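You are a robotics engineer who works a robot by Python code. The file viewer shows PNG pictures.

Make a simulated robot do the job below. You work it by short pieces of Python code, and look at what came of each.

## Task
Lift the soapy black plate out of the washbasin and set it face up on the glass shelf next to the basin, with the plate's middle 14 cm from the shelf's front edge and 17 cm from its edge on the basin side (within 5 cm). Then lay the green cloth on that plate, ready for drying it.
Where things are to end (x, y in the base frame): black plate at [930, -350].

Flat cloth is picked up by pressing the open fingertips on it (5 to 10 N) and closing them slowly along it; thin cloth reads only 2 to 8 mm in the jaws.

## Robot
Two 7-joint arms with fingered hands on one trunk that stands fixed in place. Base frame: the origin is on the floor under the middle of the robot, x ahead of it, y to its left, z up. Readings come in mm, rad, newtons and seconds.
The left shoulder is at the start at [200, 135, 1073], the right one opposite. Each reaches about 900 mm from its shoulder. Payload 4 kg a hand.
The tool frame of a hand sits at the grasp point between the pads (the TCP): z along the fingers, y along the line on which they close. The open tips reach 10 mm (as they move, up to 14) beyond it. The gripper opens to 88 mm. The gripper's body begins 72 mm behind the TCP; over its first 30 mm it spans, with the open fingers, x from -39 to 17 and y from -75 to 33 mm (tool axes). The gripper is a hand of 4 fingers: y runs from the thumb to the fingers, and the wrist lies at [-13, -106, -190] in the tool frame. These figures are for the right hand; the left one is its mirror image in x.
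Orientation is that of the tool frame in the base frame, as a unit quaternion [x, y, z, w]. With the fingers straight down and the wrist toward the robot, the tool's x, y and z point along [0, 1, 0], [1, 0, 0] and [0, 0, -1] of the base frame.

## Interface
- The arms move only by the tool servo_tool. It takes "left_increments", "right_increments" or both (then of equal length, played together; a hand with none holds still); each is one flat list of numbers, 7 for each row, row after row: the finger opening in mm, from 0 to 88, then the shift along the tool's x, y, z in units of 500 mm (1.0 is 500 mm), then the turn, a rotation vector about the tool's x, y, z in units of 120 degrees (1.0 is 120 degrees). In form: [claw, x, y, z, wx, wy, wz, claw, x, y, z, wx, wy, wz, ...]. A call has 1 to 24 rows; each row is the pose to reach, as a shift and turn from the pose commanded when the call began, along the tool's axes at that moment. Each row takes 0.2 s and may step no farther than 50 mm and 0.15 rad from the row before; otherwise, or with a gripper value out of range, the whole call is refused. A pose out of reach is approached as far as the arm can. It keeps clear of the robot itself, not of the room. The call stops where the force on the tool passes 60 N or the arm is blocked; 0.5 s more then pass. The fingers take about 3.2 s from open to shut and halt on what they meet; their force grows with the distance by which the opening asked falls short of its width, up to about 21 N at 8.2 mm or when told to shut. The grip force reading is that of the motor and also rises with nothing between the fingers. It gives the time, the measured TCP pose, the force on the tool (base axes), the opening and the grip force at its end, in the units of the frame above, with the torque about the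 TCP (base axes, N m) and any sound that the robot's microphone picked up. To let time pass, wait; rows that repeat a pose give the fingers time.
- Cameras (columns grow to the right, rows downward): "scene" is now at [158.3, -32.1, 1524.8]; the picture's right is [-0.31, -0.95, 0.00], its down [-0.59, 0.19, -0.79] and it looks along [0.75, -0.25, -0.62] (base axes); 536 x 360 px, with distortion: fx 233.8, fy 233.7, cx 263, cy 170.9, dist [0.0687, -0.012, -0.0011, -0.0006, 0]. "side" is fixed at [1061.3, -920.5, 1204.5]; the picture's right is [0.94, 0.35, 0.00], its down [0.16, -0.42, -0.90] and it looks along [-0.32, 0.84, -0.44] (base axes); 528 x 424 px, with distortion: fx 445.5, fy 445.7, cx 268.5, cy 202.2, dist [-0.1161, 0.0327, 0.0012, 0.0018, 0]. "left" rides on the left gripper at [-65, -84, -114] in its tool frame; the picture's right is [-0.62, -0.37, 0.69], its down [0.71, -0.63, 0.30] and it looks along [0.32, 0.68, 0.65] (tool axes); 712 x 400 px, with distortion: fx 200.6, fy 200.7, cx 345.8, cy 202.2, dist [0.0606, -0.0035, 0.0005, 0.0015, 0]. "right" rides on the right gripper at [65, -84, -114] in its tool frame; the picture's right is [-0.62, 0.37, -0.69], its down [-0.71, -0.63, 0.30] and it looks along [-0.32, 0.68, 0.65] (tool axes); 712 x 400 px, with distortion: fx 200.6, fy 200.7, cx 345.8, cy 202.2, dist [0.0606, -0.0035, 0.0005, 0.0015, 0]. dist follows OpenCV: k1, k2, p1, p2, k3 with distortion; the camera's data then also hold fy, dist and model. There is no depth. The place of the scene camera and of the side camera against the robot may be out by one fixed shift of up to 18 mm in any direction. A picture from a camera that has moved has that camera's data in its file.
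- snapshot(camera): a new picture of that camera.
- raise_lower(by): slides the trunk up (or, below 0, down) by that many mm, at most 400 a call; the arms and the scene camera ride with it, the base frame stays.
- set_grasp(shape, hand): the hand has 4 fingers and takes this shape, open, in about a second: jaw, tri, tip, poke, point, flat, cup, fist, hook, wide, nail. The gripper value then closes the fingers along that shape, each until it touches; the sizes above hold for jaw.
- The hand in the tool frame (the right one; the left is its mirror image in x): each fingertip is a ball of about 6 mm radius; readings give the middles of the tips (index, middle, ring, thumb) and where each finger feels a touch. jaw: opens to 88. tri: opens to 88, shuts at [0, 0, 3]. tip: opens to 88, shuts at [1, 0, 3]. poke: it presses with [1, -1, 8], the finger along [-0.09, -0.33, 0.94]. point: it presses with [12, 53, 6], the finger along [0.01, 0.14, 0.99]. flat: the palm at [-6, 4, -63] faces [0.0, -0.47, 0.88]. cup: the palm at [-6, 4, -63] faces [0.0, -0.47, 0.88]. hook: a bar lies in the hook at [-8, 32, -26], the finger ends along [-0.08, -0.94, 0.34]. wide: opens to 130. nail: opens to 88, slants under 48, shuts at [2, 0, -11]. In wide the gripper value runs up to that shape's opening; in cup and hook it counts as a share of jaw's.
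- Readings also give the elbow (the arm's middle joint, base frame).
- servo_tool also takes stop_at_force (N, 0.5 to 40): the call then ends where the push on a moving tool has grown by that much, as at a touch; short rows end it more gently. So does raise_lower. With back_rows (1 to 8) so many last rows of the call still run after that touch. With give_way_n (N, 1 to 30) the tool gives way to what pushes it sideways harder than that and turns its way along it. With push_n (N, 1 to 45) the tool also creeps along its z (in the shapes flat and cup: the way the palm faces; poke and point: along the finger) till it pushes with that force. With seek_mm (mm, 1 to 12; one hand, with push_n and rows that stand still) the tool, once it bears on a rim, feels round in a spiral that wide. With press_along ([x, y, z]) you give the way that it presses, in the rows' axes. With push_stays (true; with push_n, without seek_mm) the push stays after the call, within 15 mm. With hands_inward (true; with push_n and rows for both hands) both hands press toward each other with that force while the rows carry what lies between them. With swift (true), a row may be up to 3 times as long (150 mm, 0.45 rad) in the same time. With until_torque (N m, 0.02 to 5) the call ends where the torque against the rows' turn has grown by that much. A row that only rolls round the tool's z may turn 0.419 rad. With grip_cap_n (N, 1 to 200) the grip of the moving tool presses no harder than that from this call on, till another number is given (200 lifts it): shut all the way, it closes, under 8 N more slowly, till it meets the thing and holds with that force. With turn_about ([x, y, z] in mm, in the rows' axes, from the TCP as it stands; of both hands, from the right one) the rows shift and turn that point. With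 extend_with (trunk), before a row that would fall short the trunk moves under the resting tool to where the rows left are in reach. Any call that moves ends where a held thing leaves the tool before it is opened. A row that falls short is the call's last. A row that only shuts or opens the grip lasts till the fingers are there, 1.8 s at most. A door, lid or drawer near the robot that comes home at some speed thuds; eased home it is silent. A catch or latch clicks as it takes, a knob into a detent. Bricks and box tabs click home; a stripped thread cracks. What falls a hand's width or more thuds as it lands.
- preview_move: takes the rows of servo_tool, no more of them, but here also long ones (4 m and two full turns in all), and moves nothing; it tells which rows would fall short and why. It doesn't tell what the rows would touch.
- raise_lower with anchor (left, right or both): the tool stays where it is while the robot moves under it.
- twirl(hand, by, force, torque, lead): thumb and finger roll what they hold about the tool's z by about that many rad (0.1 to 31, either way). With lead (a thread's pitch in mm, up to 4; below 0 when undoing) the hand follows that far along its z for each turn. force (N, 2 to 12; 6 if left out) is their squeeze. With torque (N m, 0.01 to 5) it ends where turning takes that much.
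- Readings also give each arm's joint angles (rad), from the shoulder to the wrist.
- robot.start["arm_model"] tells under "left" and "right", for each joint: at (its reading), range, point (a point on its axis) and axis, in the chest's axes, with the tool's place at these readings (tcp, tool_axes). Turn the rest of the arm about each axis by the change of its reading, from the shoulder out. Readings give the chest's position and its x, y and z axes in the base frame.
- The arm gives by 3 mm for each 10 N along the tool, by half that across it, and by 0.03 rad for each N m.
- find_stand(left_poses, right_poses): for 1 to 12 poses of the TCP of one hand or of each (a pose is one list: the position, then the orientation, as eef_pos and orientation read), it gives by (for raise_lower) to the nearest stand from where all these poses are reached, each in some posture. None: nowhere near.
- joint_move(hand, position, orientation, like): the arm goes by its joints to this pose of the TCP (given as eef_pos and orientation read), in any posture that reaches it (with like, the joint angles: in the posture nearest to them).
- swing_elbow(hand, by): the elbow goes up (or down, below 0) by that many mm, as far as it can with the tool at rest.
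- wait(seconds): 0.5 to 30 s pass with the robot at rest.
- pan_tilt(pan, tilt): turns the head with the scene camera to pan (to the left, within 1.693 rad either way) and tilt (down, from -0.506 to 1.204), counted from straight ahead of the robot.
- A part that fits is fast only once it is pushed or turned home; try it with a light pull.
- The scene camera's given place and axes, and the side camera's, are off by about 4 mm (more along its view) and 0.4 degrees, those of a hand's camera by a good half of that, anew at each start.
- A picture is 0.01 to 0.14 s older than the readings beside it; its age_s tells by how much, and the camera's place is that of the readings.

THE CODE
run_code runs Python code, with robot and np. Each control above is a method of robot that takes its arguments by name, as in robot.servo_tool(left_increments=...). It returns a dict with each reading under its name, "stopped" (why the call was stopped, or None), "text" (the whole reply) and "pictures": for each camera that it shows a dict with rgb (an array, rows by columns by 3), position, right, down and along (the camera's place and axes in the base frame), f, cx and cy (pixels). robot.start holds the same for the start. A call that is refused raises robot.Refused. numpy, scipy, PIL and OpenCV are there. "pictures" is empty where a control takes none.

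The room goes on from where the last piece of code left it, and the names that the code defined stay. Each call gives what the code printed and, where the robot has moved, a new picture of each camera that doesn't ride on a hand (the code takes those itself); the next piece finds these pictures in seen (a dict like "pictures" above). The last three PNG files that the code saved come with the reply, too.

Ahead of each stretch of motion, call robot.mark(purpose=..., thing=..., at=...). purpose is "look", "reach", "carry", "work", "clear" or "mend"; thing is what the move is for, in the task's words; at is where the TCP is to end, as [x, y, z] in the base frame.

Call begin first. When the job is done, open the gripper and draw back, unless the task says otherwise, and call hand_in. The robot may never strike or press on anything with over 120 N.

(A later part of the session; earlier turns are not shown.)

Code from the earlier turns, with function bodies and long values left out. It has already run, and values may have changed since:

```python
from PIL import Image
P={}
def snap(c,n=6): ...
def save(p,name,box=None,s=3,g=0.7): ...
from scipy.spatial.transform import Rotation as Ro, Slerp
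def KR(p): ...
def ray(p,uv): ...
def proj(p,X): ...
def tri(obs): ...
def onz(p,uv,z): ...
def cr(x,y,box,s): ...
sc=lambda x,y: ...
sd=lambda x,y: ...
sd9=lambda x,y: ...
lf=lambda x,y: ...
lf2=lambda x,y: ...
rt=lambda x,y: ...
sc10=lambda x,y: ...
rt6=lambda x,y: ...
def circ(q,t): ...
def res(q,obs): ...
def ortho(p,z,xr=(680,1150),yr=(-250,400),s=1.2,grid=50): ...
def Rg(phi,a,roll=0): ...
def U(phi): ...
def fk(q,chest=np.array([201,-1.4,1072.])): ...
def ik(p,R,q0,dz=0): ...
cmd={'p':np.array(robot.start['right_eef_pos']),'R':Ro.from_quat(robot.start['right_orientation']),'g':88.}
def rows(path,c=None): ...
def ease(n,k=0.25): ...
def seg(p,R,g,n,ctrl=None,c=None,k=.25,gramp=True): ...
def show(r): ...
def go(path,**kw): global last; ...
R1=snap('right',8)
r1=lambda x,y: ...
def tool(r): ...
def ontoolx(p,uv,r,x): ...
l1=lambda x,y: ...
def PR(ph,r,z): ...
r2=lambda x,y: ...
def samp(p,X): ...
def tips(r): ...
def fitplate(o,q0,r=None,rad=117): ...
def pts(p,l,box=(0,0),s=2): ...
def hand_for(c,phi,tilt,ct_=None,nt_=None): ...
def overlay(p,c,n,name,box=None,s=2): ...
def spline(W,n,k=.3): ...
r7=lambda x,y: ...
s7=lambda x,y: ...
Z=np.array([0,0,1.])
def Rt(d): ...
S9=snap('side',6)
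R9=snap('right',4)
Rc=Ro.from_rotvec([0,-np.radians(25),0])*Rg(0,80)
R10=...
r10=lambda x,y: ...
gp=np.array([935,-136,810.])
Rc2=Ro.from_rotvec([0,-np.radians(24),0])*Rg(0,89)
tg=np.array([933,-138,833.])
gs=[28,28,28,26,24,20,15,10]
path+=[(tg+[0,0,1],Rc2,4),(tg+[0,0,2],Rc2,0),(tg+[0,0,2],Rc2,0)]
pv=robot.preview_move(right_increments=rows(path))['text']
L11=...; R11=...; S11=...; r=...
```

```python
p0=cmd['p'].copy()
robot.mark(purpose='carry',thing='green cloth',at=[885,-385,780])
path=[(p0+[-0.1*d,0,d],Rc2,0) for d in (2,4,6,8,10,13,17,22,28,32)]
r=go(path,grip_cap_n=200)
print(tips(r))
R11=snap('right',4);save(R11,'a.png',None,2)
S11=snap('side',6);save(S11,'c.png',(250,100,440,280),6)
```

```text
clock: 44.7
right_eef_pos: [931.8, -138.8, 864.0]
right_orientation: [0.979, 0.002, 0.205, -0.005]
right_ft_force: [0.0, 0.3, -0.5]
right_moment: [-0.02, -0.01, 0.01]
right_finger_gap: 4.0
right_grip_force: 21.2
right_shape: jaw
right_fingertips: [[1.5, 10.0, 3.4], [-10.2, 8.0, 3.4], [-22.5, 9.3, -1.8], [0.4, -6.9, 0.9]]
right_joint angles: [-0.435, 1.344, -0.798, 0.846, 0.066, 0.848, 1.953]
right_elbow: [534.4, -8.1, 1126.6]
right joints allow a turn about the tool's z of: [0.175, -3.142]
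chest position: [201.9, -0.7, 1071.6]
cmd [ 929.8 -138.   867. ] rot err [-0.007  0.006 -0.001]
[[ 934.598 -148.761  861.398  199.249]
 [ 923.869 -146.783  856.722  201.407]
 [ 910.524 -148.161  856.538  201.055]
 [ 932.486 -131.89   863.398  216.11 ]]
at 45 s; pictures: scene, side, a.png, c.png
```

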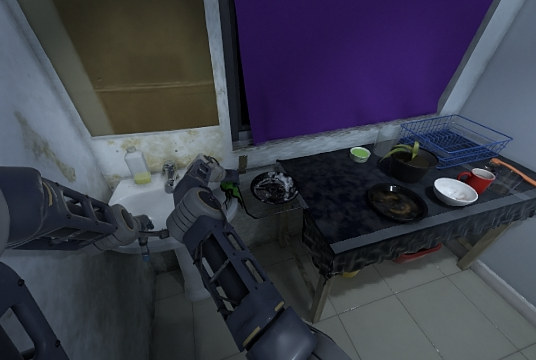

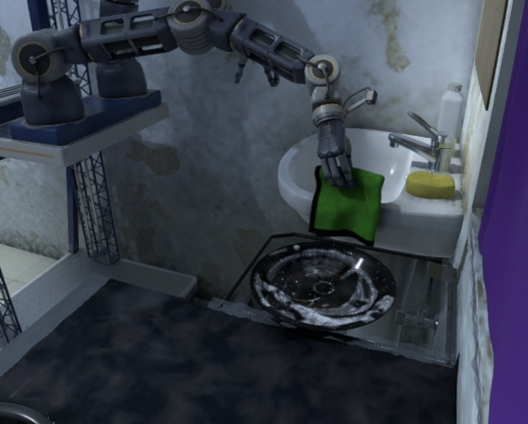

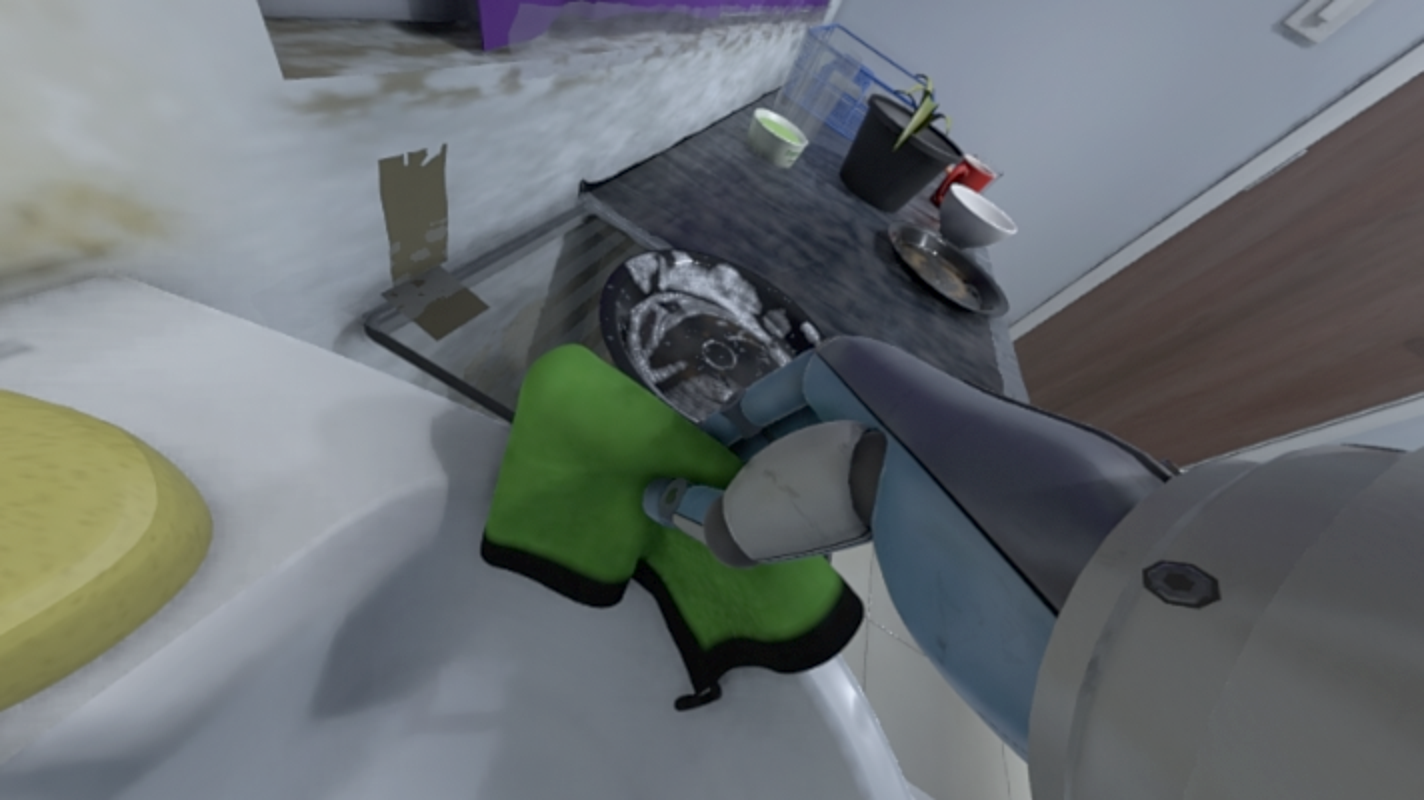

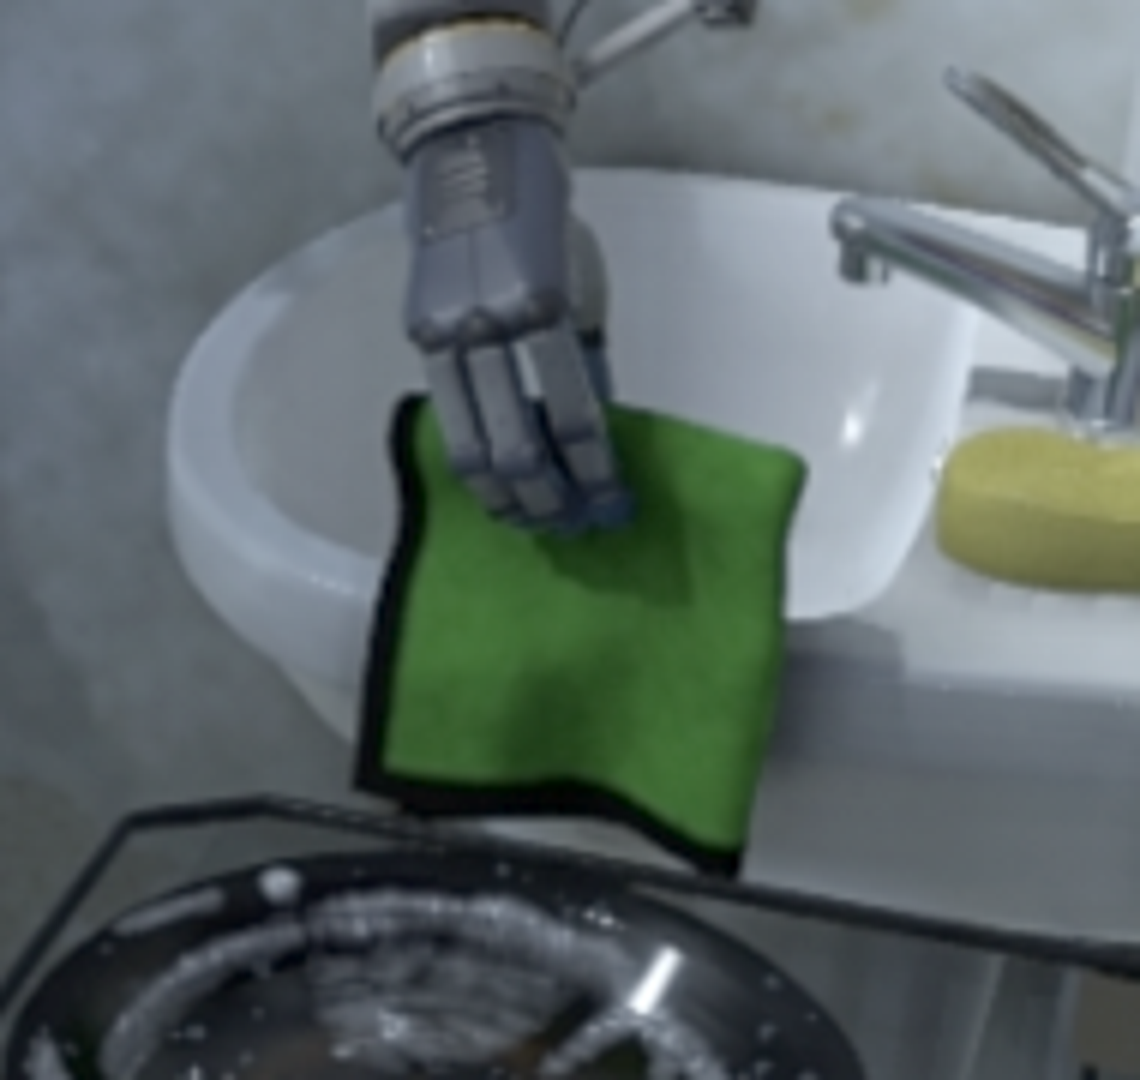

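```python
Rl=Rg(0,89).inv()*Rc2
C=np.array([934.,-349,781])
tg=np.array([931,-352,886.])
Rd=Rg(45,44)*Rl
W=spline([list(cmd['p']),[922,-146,925],[917,-200,953],[922,-295,935],list(tg)],20,.35)
sl=Slerp([0,1],Ro.concatenate([cmd['R'],Rd]));ts=np.r_[0,0,0,np.clip(ease(17,.3),0,1)]
path=[(w,sl(t),0) for w,t in zip(W,ts)]
pv=robot.preview_move(right_increments=rows(path))['text'];print(pv)
if pv.startswith('every row'):
    robot.mark(purpose='carry',thing='green cloth',at=PR(45,48,780).tolist())
    r=go(path)
    R12=snap('right',4);save(R12,'a.png',None,2)
    S12=snap('side',6);save(S12,'c.png',(220,120,440,340),5)
```

```text
every row is in reach
right fingertips at the last pose, as now bent (base frame): [[933.0, -360.0, 877.0], [927.0, -349.0, 874.0], [918.0, -337.0, 874.0], [938.0, -350.0, 889.0]]
clock: 52.4
right_eef_pos: [932.5, -352.3, 885.6]
right_orientation: [0.805, -0.418, 0.321, -0.274]
right_ft_force: [0.7, -0.2, -0.8]
right_moment: [-0.02, 0.02, -0.01]
right_finger_gap: 1.4
right_grip_force: 20.6
right_shape: jaw
right_fingertips: [[6.0, 8.4, 4.2], [-8.4, 8.5, 3.6], [-22.6, 8.4, -2.1], [0.3, -8.3, 1.8]]
right_joint angles: [0.115, 1.269, -0.541, 0.71, 0.531, 0.911, 2.162]
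right_elbow: [549.3, -194.7, 1148.9]
right joints allow a turn about the tool's z of: [0.175, -3.665]
chest position: [201.9, -1.1, 1071.6]
cmd [ 931. -352.  886.] rot err [-0.006  0.013 -0.001]
at 53 s; pictures: scene, side, a.png, c.png
```

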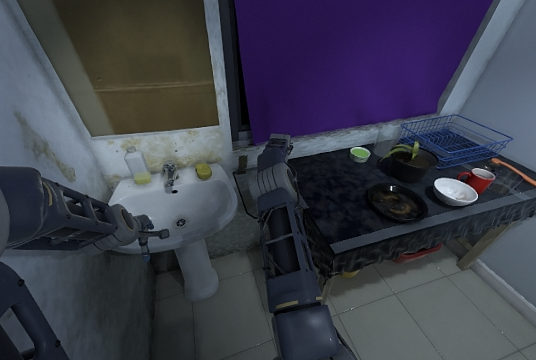

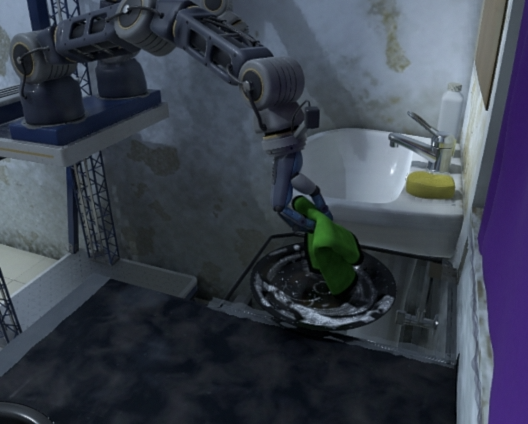

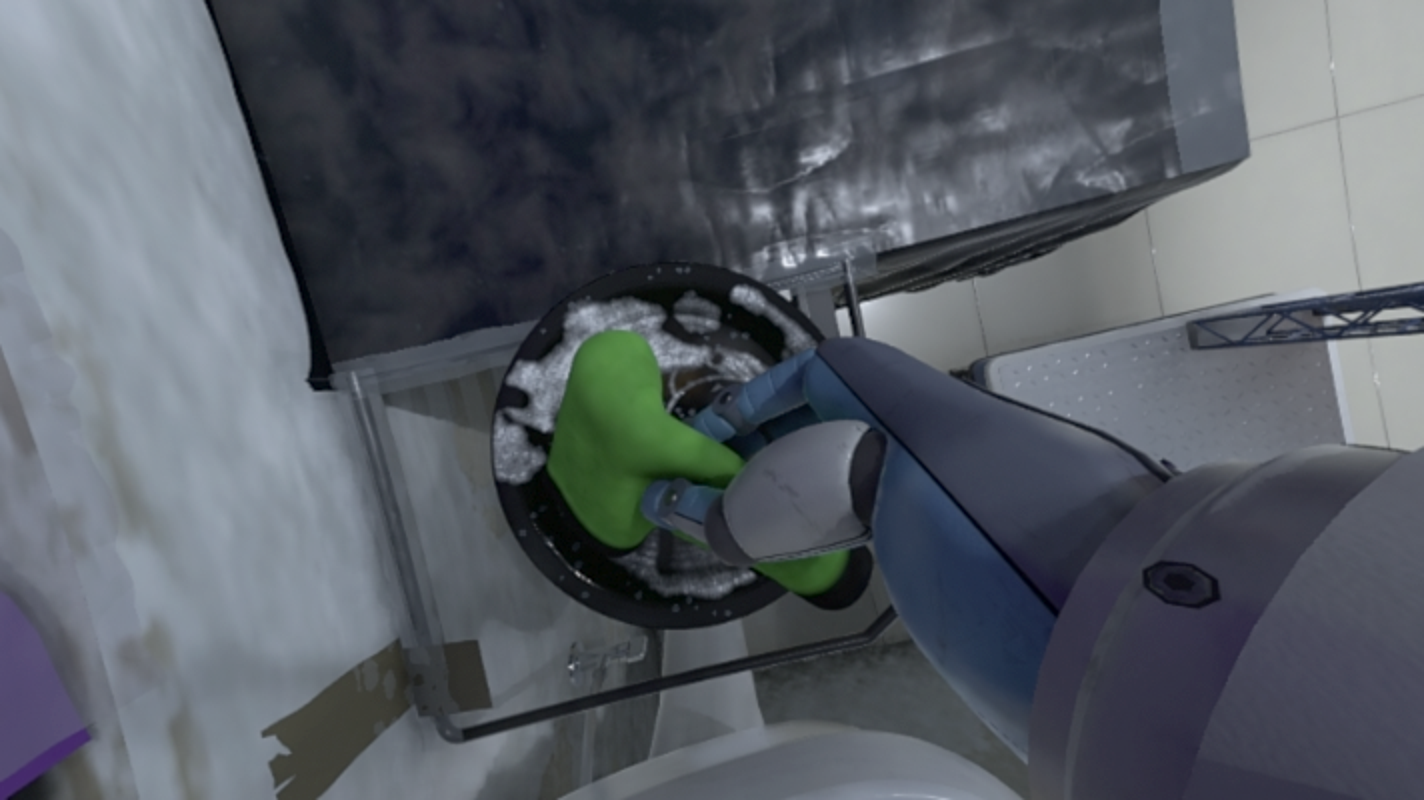

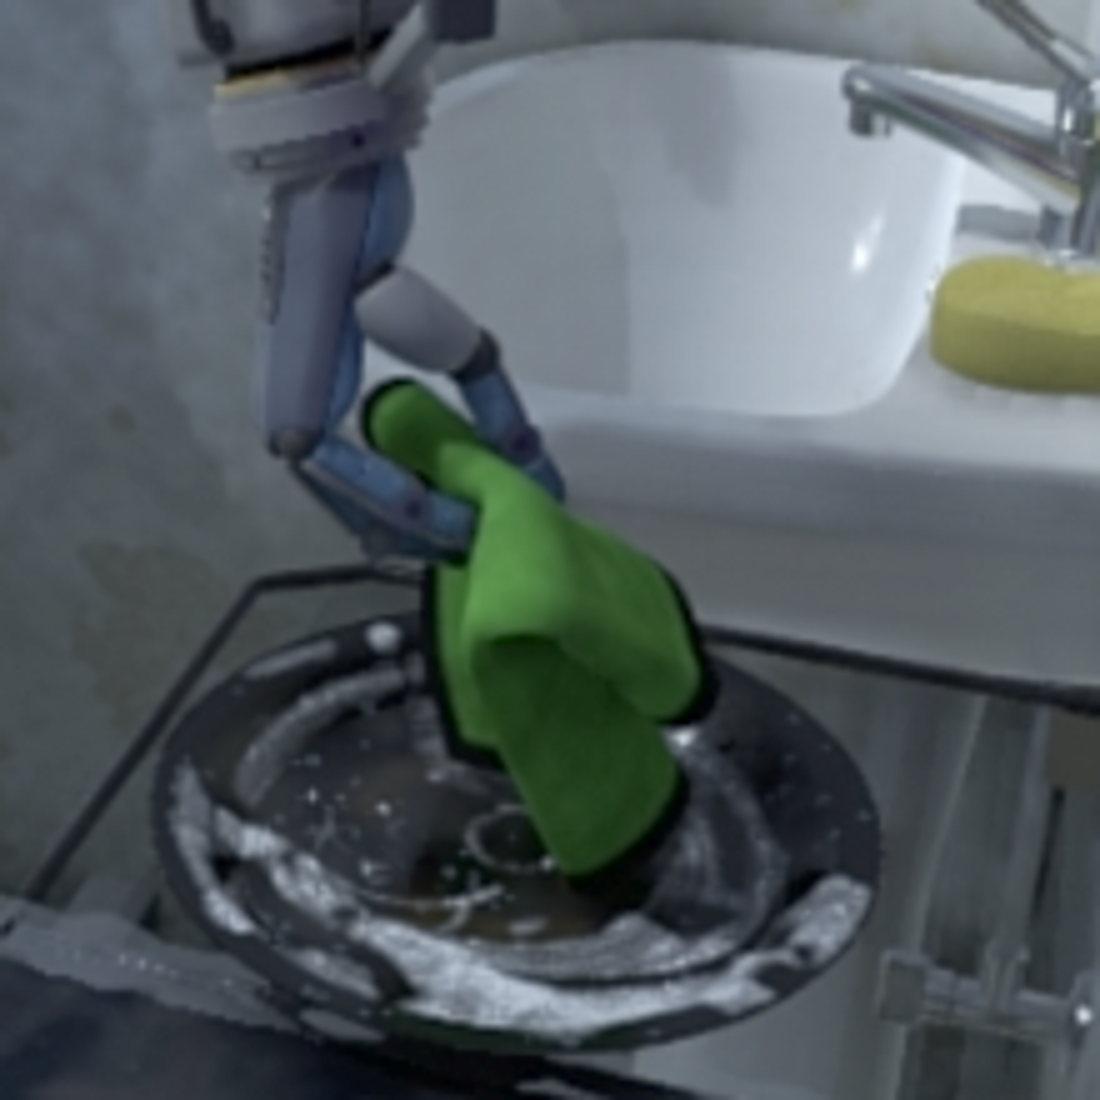

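```python
def psurf(r): return np.interp(r,[0,80,90,105,117,118],[760,760,766,778,782,756])
tg=PR(45,42,783);Re=Rg(45,52)*Rl
H=np.array([[-26,33,-32],[-9,30,-30],[8,25,-27],[-24,18,-12],[-23,8,-2],[-9,8,3],[-28,25,-70]])
X=tg+Re.apply(H);rr=np.linalg.norm((X-C)[:,:2],axis=1);print(np.c_[X,rr,X[:,2]-8-psurf(rr)])
path=seg(tg,Re,0,12,ctrl=[926,-357,845],k=.35)
pv=robot.preview_move(right_increments=rows(path))['text'];print(pv)
if pv.startswith('every row') and (X[:,2]-8-psurf(rr)).min()>3:
    robot.mark(purpose='carry',thing='green cloth',at=tg.tolist())
    r=go(path)
    R13=snap('right',4);save(R13,'a.png',None,2)
    S13=snap('side',6);save(S13,'c.png',(220,160,440,350),6)
```

```text
[[ 851.807 -379.529  777.284   87.679    4.677]
 [ 862.877 -391.543  783.212   82.876   13.487]
 [ 875.739 -402.319  789.65    78.977   21.65 ]
 [ 874.768 -370.505  772.771   63.015    4.771]
 [ 887.63  -364.585  772.051   48.919    4.051]
 [ 897.681 -375.497  773.004   44.957    5.004]
 [ 829.212 -377.606  808.872  108.623   21.664]]
every row is in reach
right fingertips at the last pose, as now bent (base frame): [[906.0, -389.0, 776.0], [898.0, -377.0, 772.0], [888.0, -366.0, 771.0], [911.0, -376.0, 786.0]]
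clock: 58.7
right_eef_pos: [906.5, -381.1, 783.6]
right_orientation: [0.831, -0.414, 0.304, -0.215]
right_ft_force: [-0.6, -0.7, 3.5]
right_moment: [0.02, 0.03, 0.03]
right_finger_gap: 1.4
right_grip_force: 20.8
right_shape: jaw
right_fingertips: [[6.0, 8.4, 4.2], [-8.4, 8.5, 3.6], [-21.5, 7.2, -1.5], [-0.2, -7.1, 2.7]]
right_joint angles: [0.12, 1.428, -0.579, 0.709, 0.483, 0.815, 2.175]
right_elbow: [555.1, -198.2, 1091.1]
right joints allow a turn about the tool's z of: [0.175, -3.491]
chest position: [201.9, -1.0, 1071.6]
cmd [ 904.302 -378.698  783.   ] rot err [-0.005  0.005 -0.002]
at 59 s; pictures: scene, side, a.png, c.png
```

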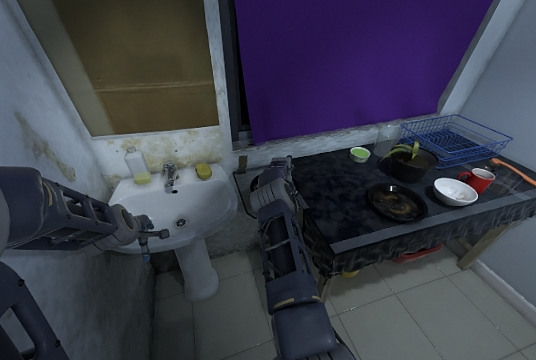

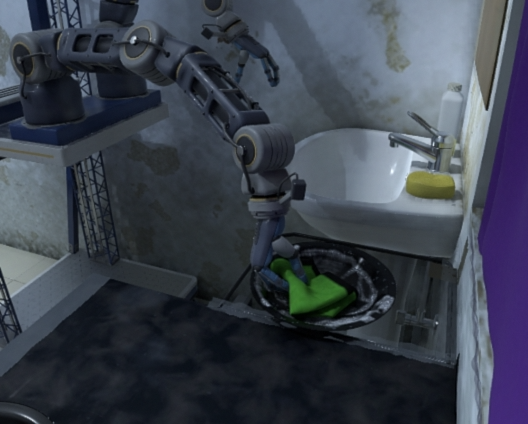

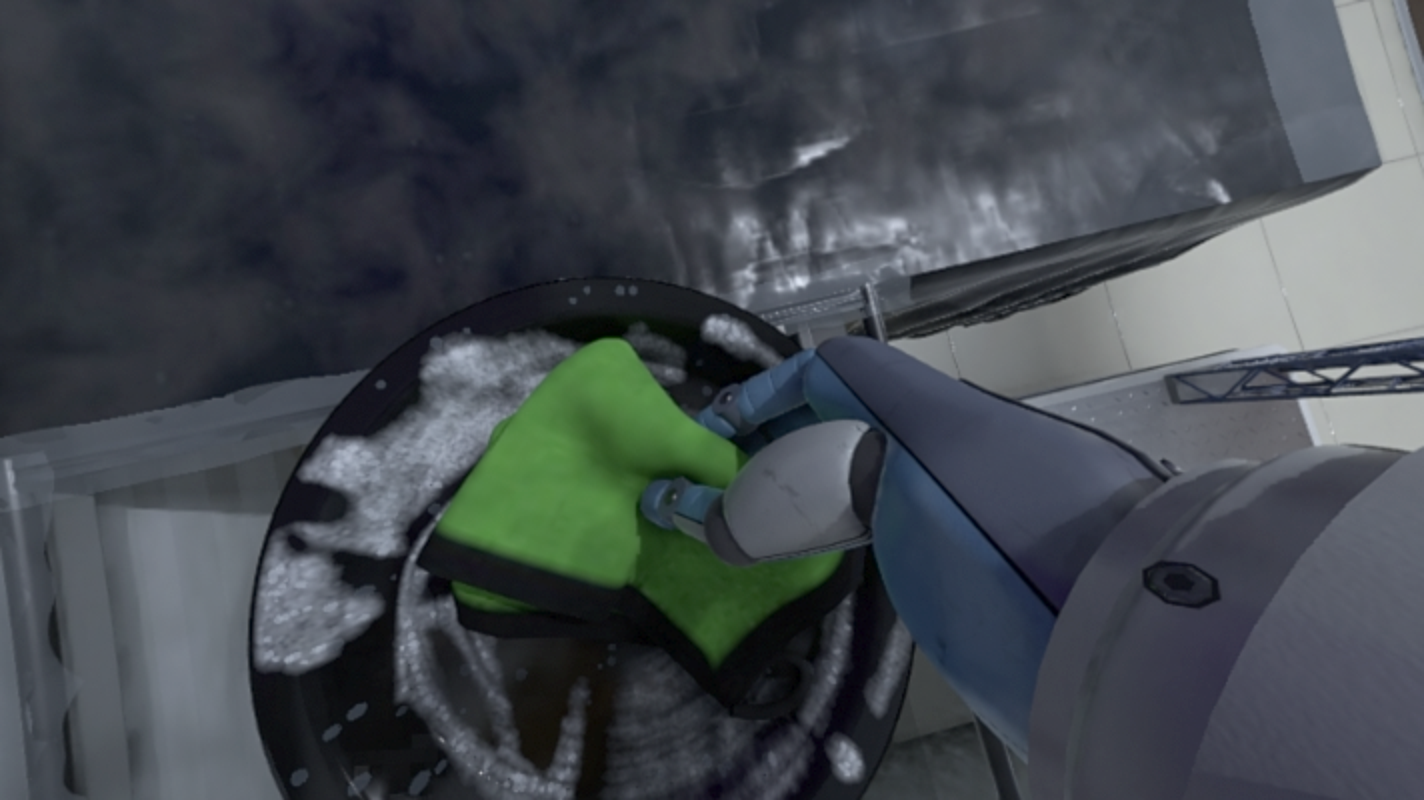

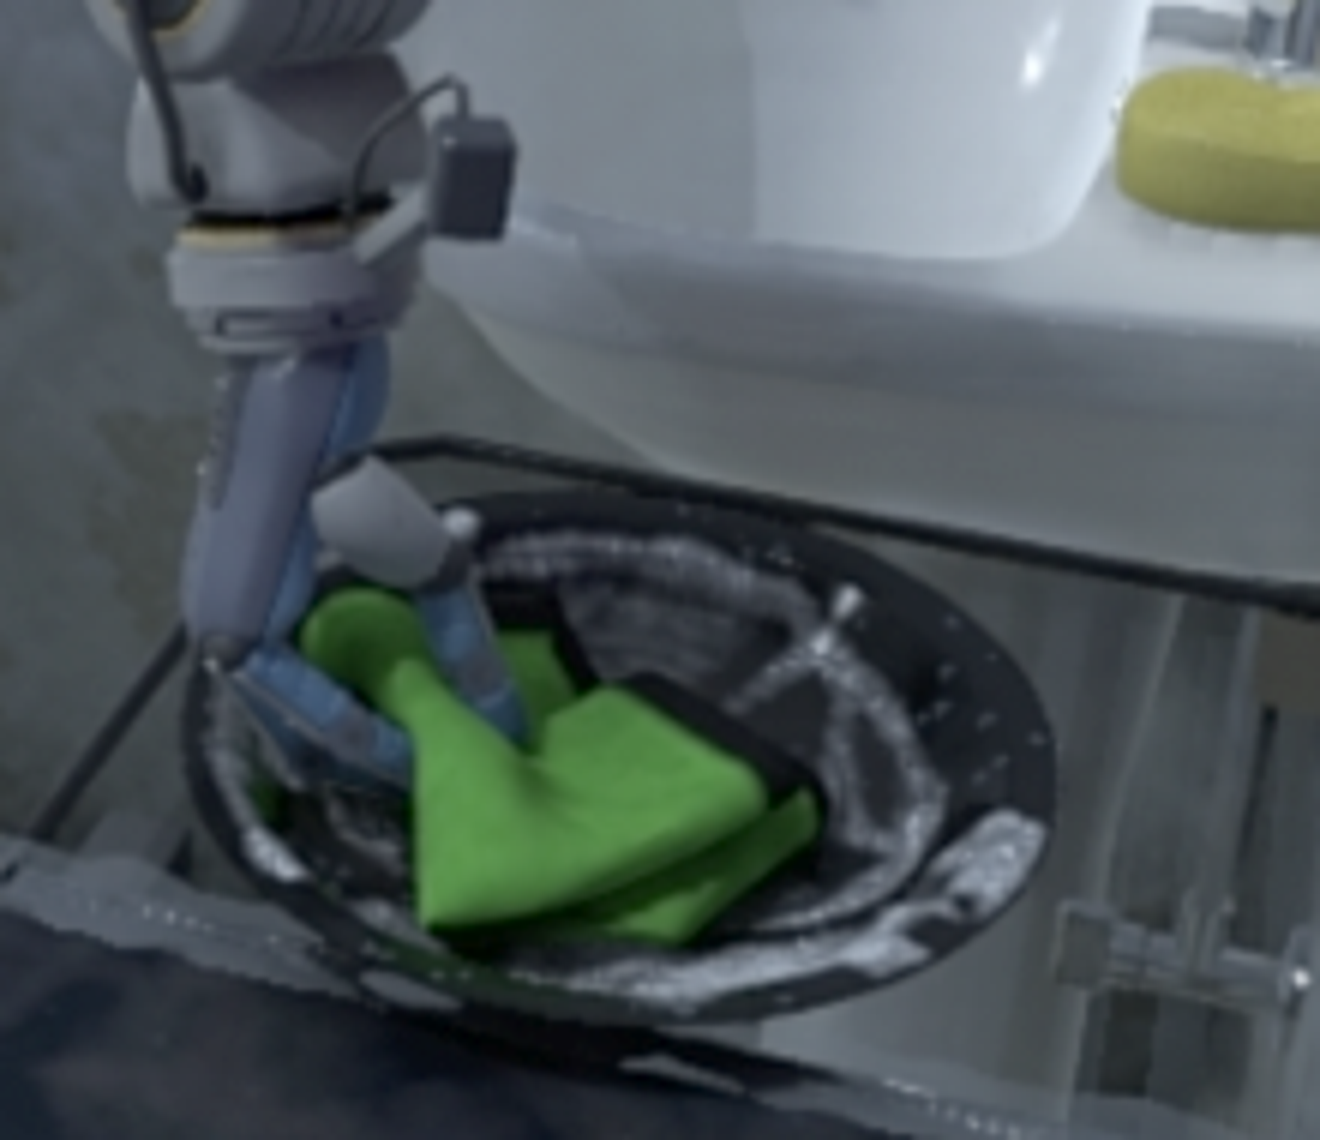

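```python
f0=cmd['p']+cmd['R'].apply([-9,8,3]);u=-U(55)
steps=[(0,1,52,8),(1,2,52,14),(4,3,53,19),(9,4,55,24),(17,7,57,29),(27,12,60,34),(39,19,63,39),(52,29,65,44),(64,43,66,49),(73,59,66,54),(79,73,66,59),(81,80,66,64)]
path=[]
for d,h,a,g in steps:
    R=Rg(45,a)*Rl;path.append((f0+u*d+Z*h-R.apply([-9,max(8,g/2+6),3]),R,g))
    Hh=H+np.array([[0,g/4,0]]*3+[[0,g/2.6,0]]+[[0,g/2-2,0]]*2+[[0,0,0]]);X=path[-1][0]+R.apply(Hh);rr=np.linalg.norm((X-C)[:,:2],axis=1);print((X[:,2]-8-psurf(rr)).round(0))
pv=robot.preview_move(right_increments=rows(path))['text'];print(pv)
```

```text
[ 6. 14. 23.  5.  5.  6. 24.]
[ 8. 16. 25.  7.  6.  7. 28.]
[ 9. 18. 27.  8.  7.  8. 31.]
[ 9. 19. 27. 10.  8.  9. 34.]
[ 8. 19. 29. 14. 11. 12. 38.]
[10. 19. 29. 15. 16. 17. 71.]
[42. 24. 32. 14. 19. 22. 81.]
[54. 60. 66. 18. 19. 22. 93.]
[ 69.  75.  81.  56.  27.  29. 108.]
[ 85.  91.  97.  73.  67.  67. 125.]
[100. 106. 112.  87.  81.  82. 140.]
[107. 113. 119.  94.  88.  89. 148.]
every row is in reach
right fingertips at the last pose, as now bent (base frame): [[861.0, -414.0, 870.0], [852.0, -403.0, 865.0], [843.0, -392.0, 865.0], [866.0, -400.0, 875.0]]
at 59 s; pictures: scene, side
```

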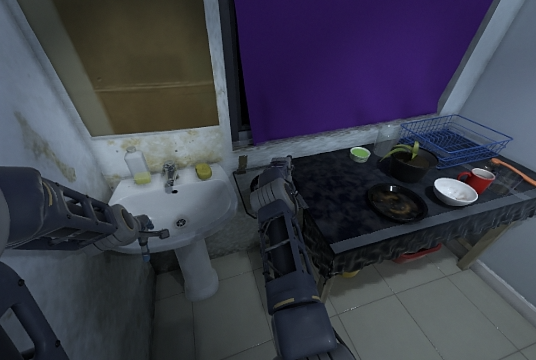

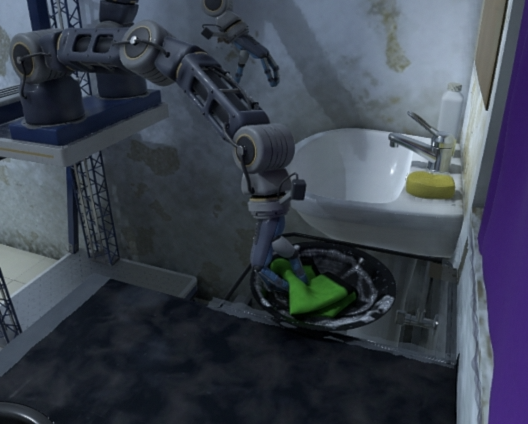

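```python
robot.mark(purpose='clear',thing='green cloth',at=path[-1][0].tolist())
r=go([(cmd['p'],cmd['R'],7)]+path)
R14=snap('right',4);overlay(R14,C,Z,'a.png')
S14=snap('side',6);overlay(S14,C,Z,'c.png',(220,160,440,350),6)
```

```text
clock: 62.1
right_eef_pos: [860.4, -404.2, 874.6]
right_orientation: [0.87, -0.403, 0.265, -0.105]
right_ft_force: [-0.4, -0.3, 0.8]
right_moment: [-0.01, 0.02, 0.0]
right_finger_gap: 64.3
right_grip_force: 0.1
right_shape: jaw
right_fingertips: [[5.7, 37.9, 3.6], [-9.3, 37.6, 3.2], [-22.7, 38.1, -0.2], [-0.1, -38.1, 3.8]]
right_joint angles: [0.014, 1.244, -0.724, 0.908, 0.34, 0.942, 2.154]
right_elbow: [550.8, -163.7, 1163.1]
right joints allow a turn about the tool's z of: [0.524, -4.014]
chest position: [201.9, -1.0, 1071.6]
cmd [ 858.851 -403.957  874.279] rot err [-0.007  0.007 -0.002]
at 62 s; pictures: scene, side, a.png, c.png
```

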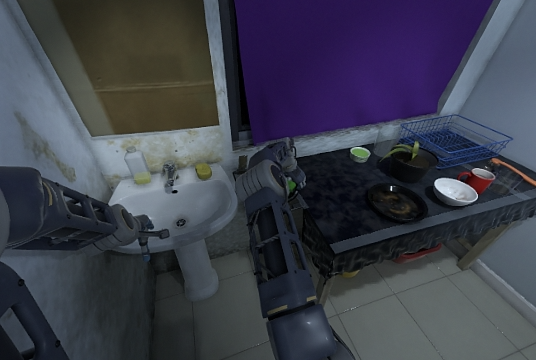

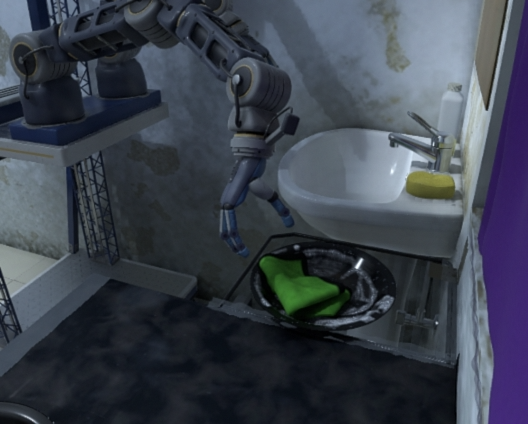

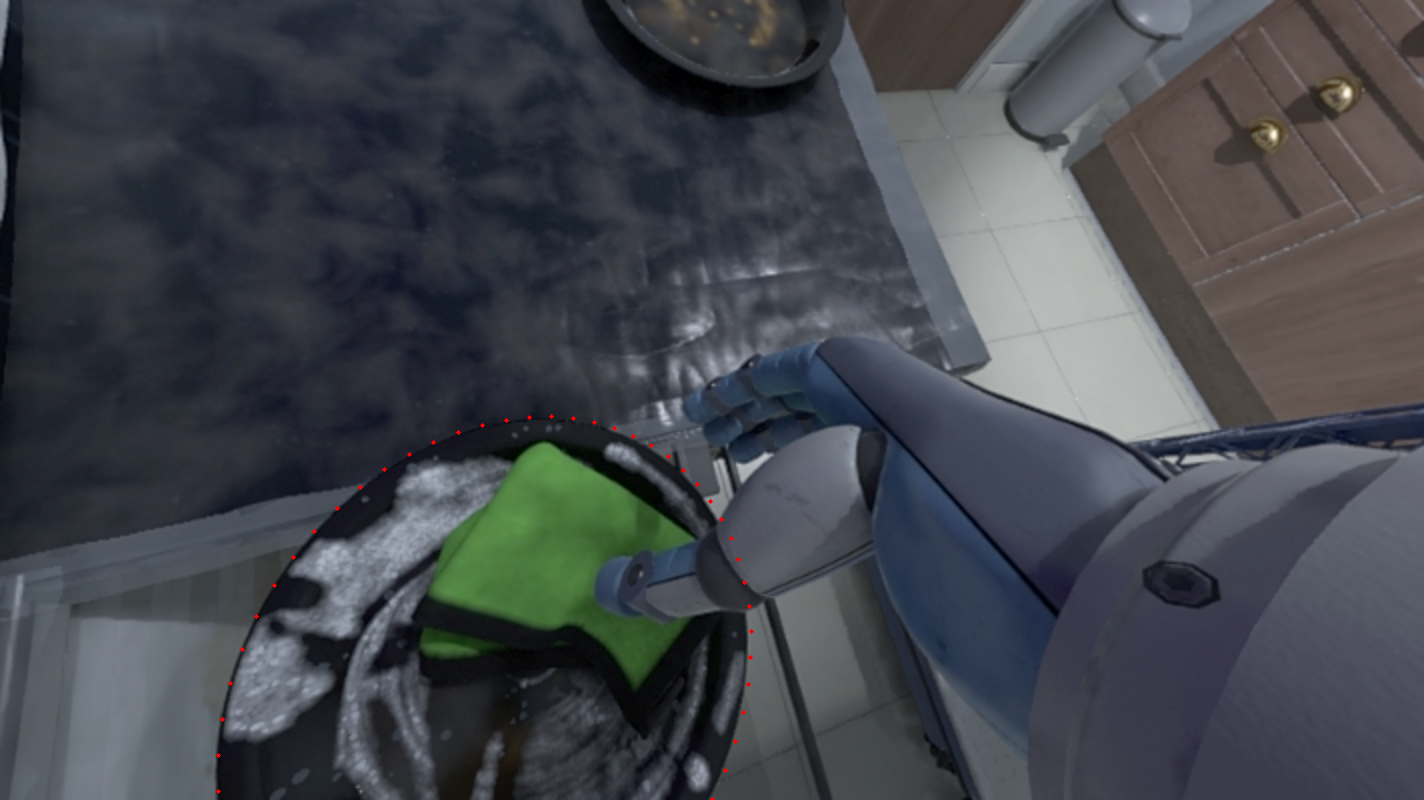

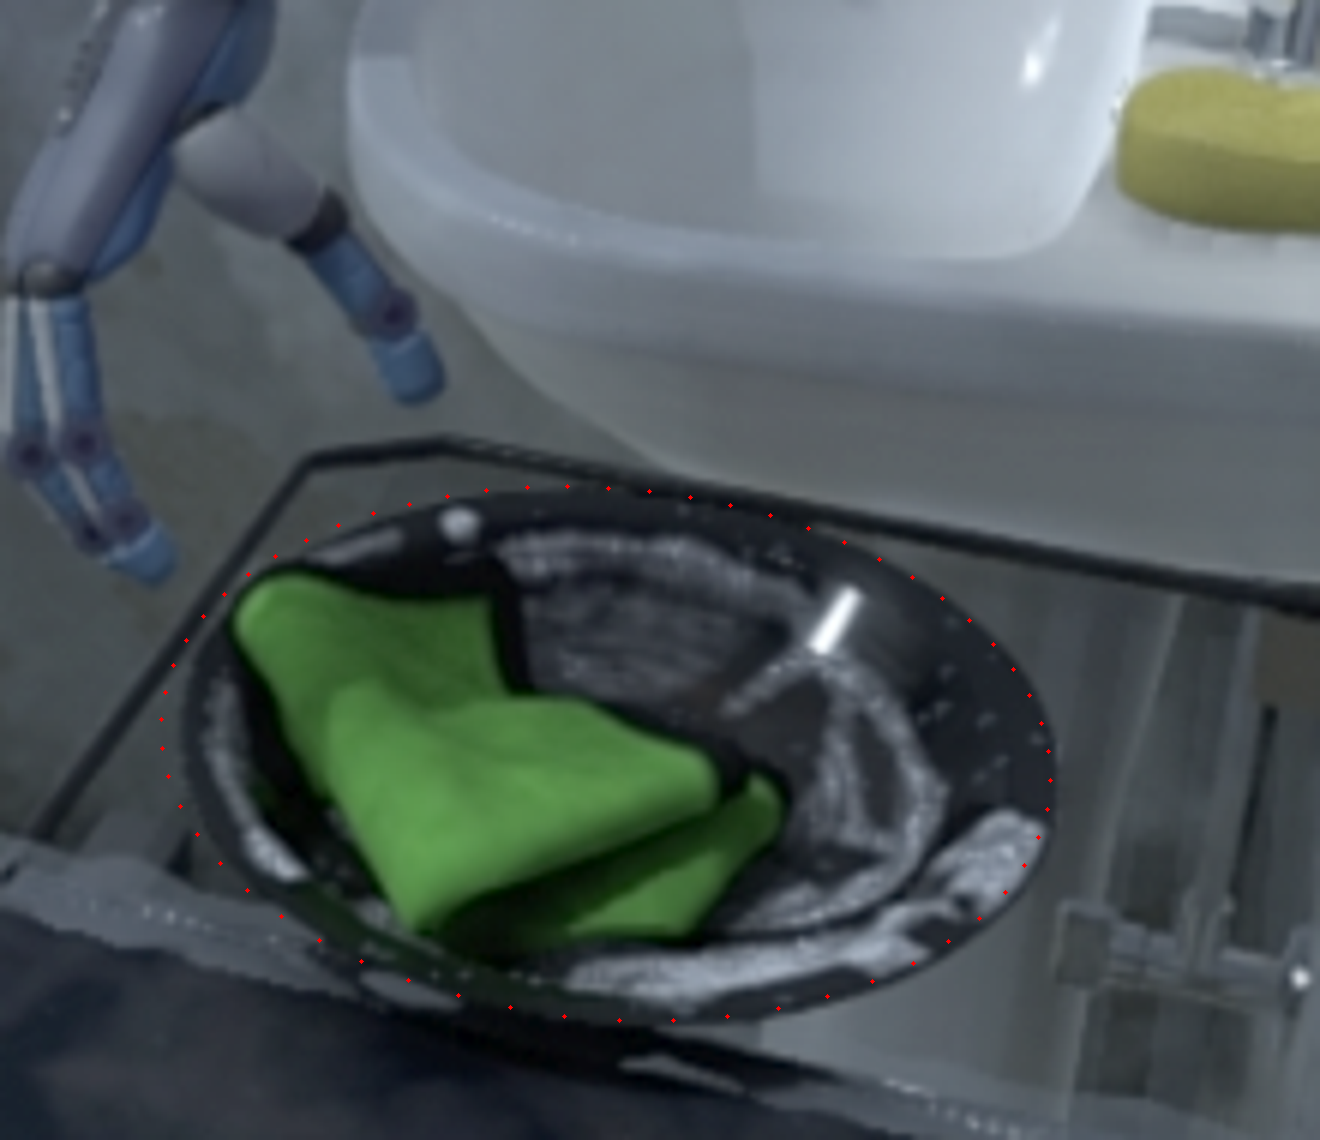

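```python
tg=np.array([745,-440,945.])
robot.mark(purpose='clear',thing='green cloth',at=tg.tolist())
r=go(seg(tg,cmd['R'],88,7,k=.4))
R15=snap('right',4);S15=snap('side',4);SC15=snap('scene',4)
Image.fromarray(np.hstack([ortho(R14,780,(760,1100),(-500,-150),2,50),ortho(R15,780,(760,1100),(-500,-150),2,50)])).save('a.png')
save(S15,'b.png',(200,70,500,380),3.5);save(SC15,'c.png',(90,120,340,290),4)
```

```text
clock: 63.8
right_eef_pos: [747.3, -439.4, 945.7]
right_orientation: [0.869, -0.403, 0.265, -0.106]
right_ft_force: [-0.8, 0.6, 0.3]
right_moment: [-0.01, 0.01, 0.02]
right_finger_gap: 82.9
right_grip_force: 0.1
right_shape: jaw
right_fingertips: [[4.7, 50.3, 2.6], [-9.5, 49.6, 4.6], [-23.0, 51.7, -0.3], [0.2, -49.7, 1.6]]
right_joint angles: [-0.044, 0.887, -0.757, 1.477, 0.302, 0.709, 1.934]
right_elbow: [494.9, -150.4, 1279.3]
right joints allow a turn about the tool's z of: [1.745, -6.283]
chest position: [201.8, -1.0, 1071.6]
cmd [ 745. -440.  945.] rot err [-0.005  0.006 -0.002]
at 64 s; pictures: scene, side, a.png, b.png, c.png
```

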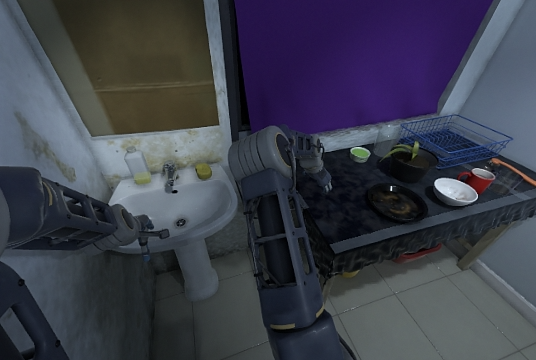

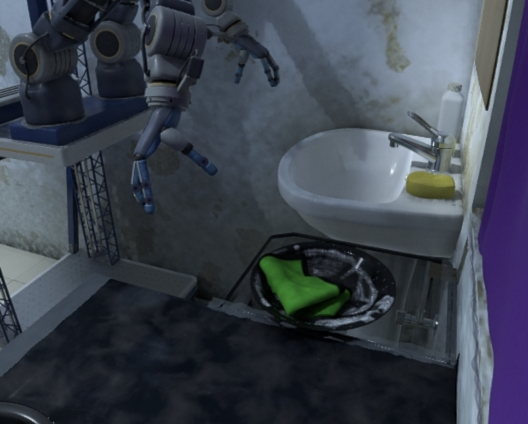

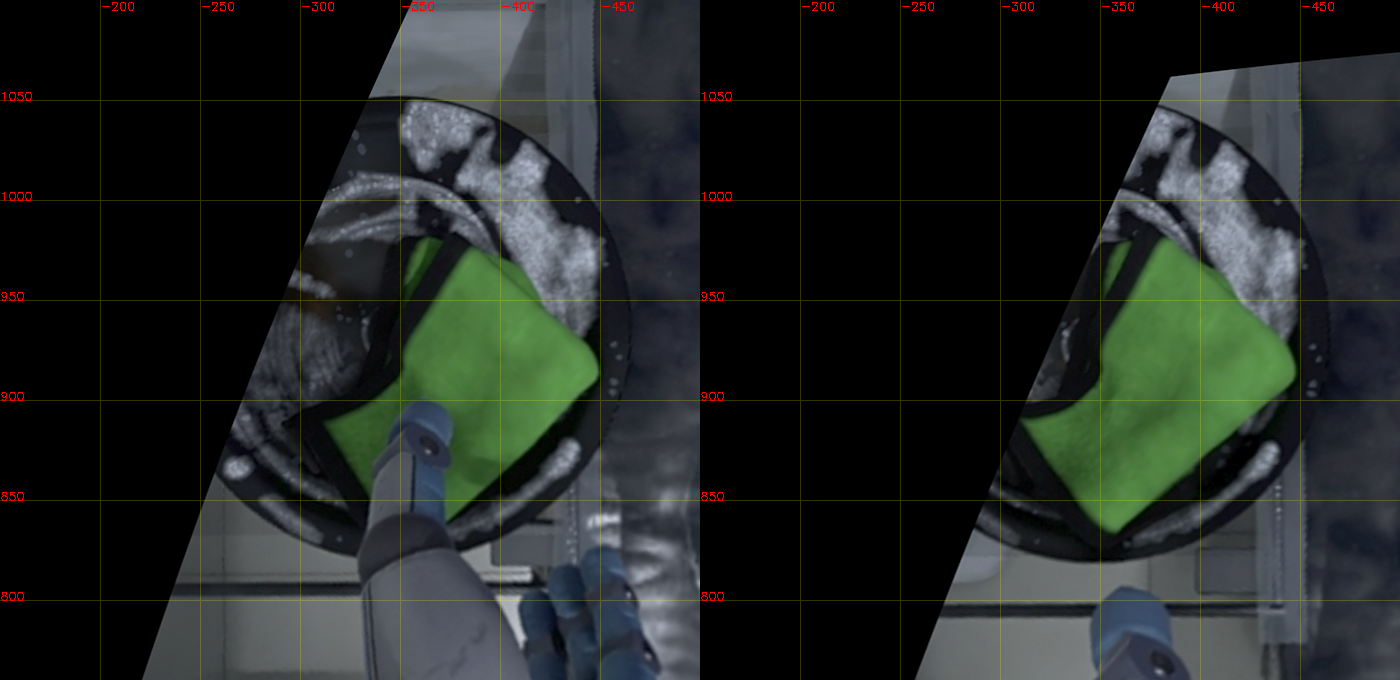

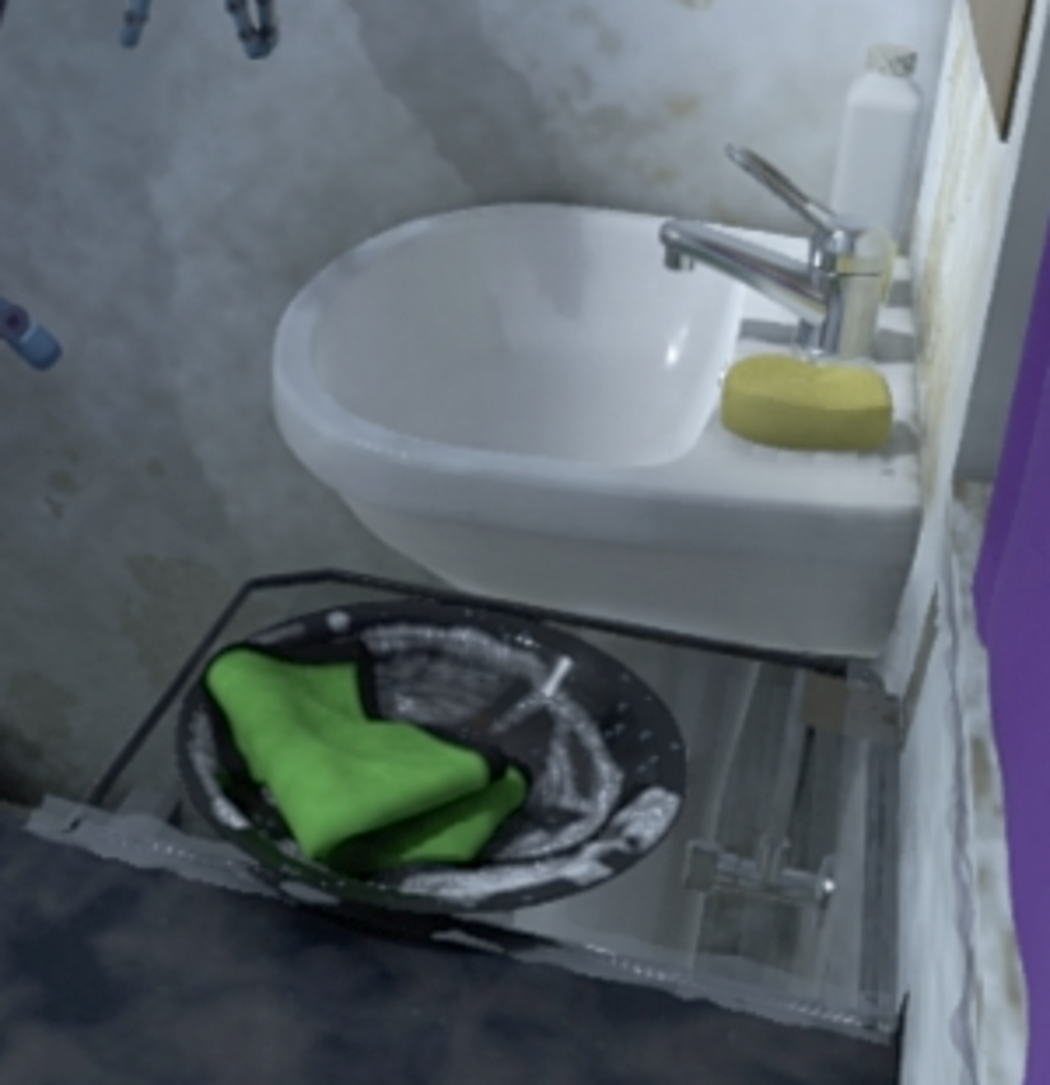

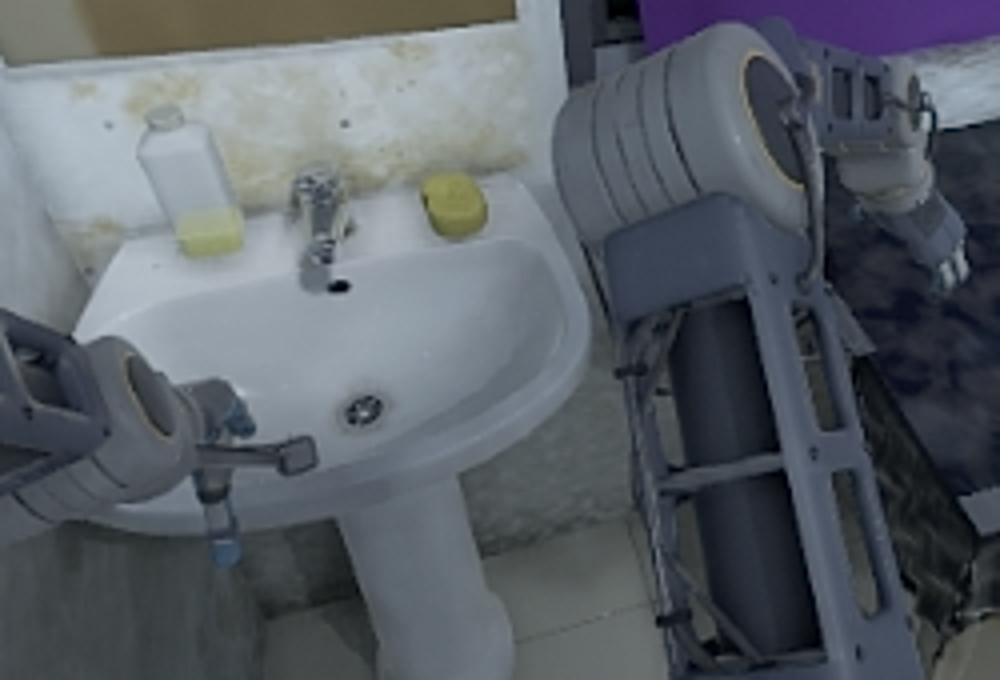

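Request:
hand_in()

```text
Handed in.
```

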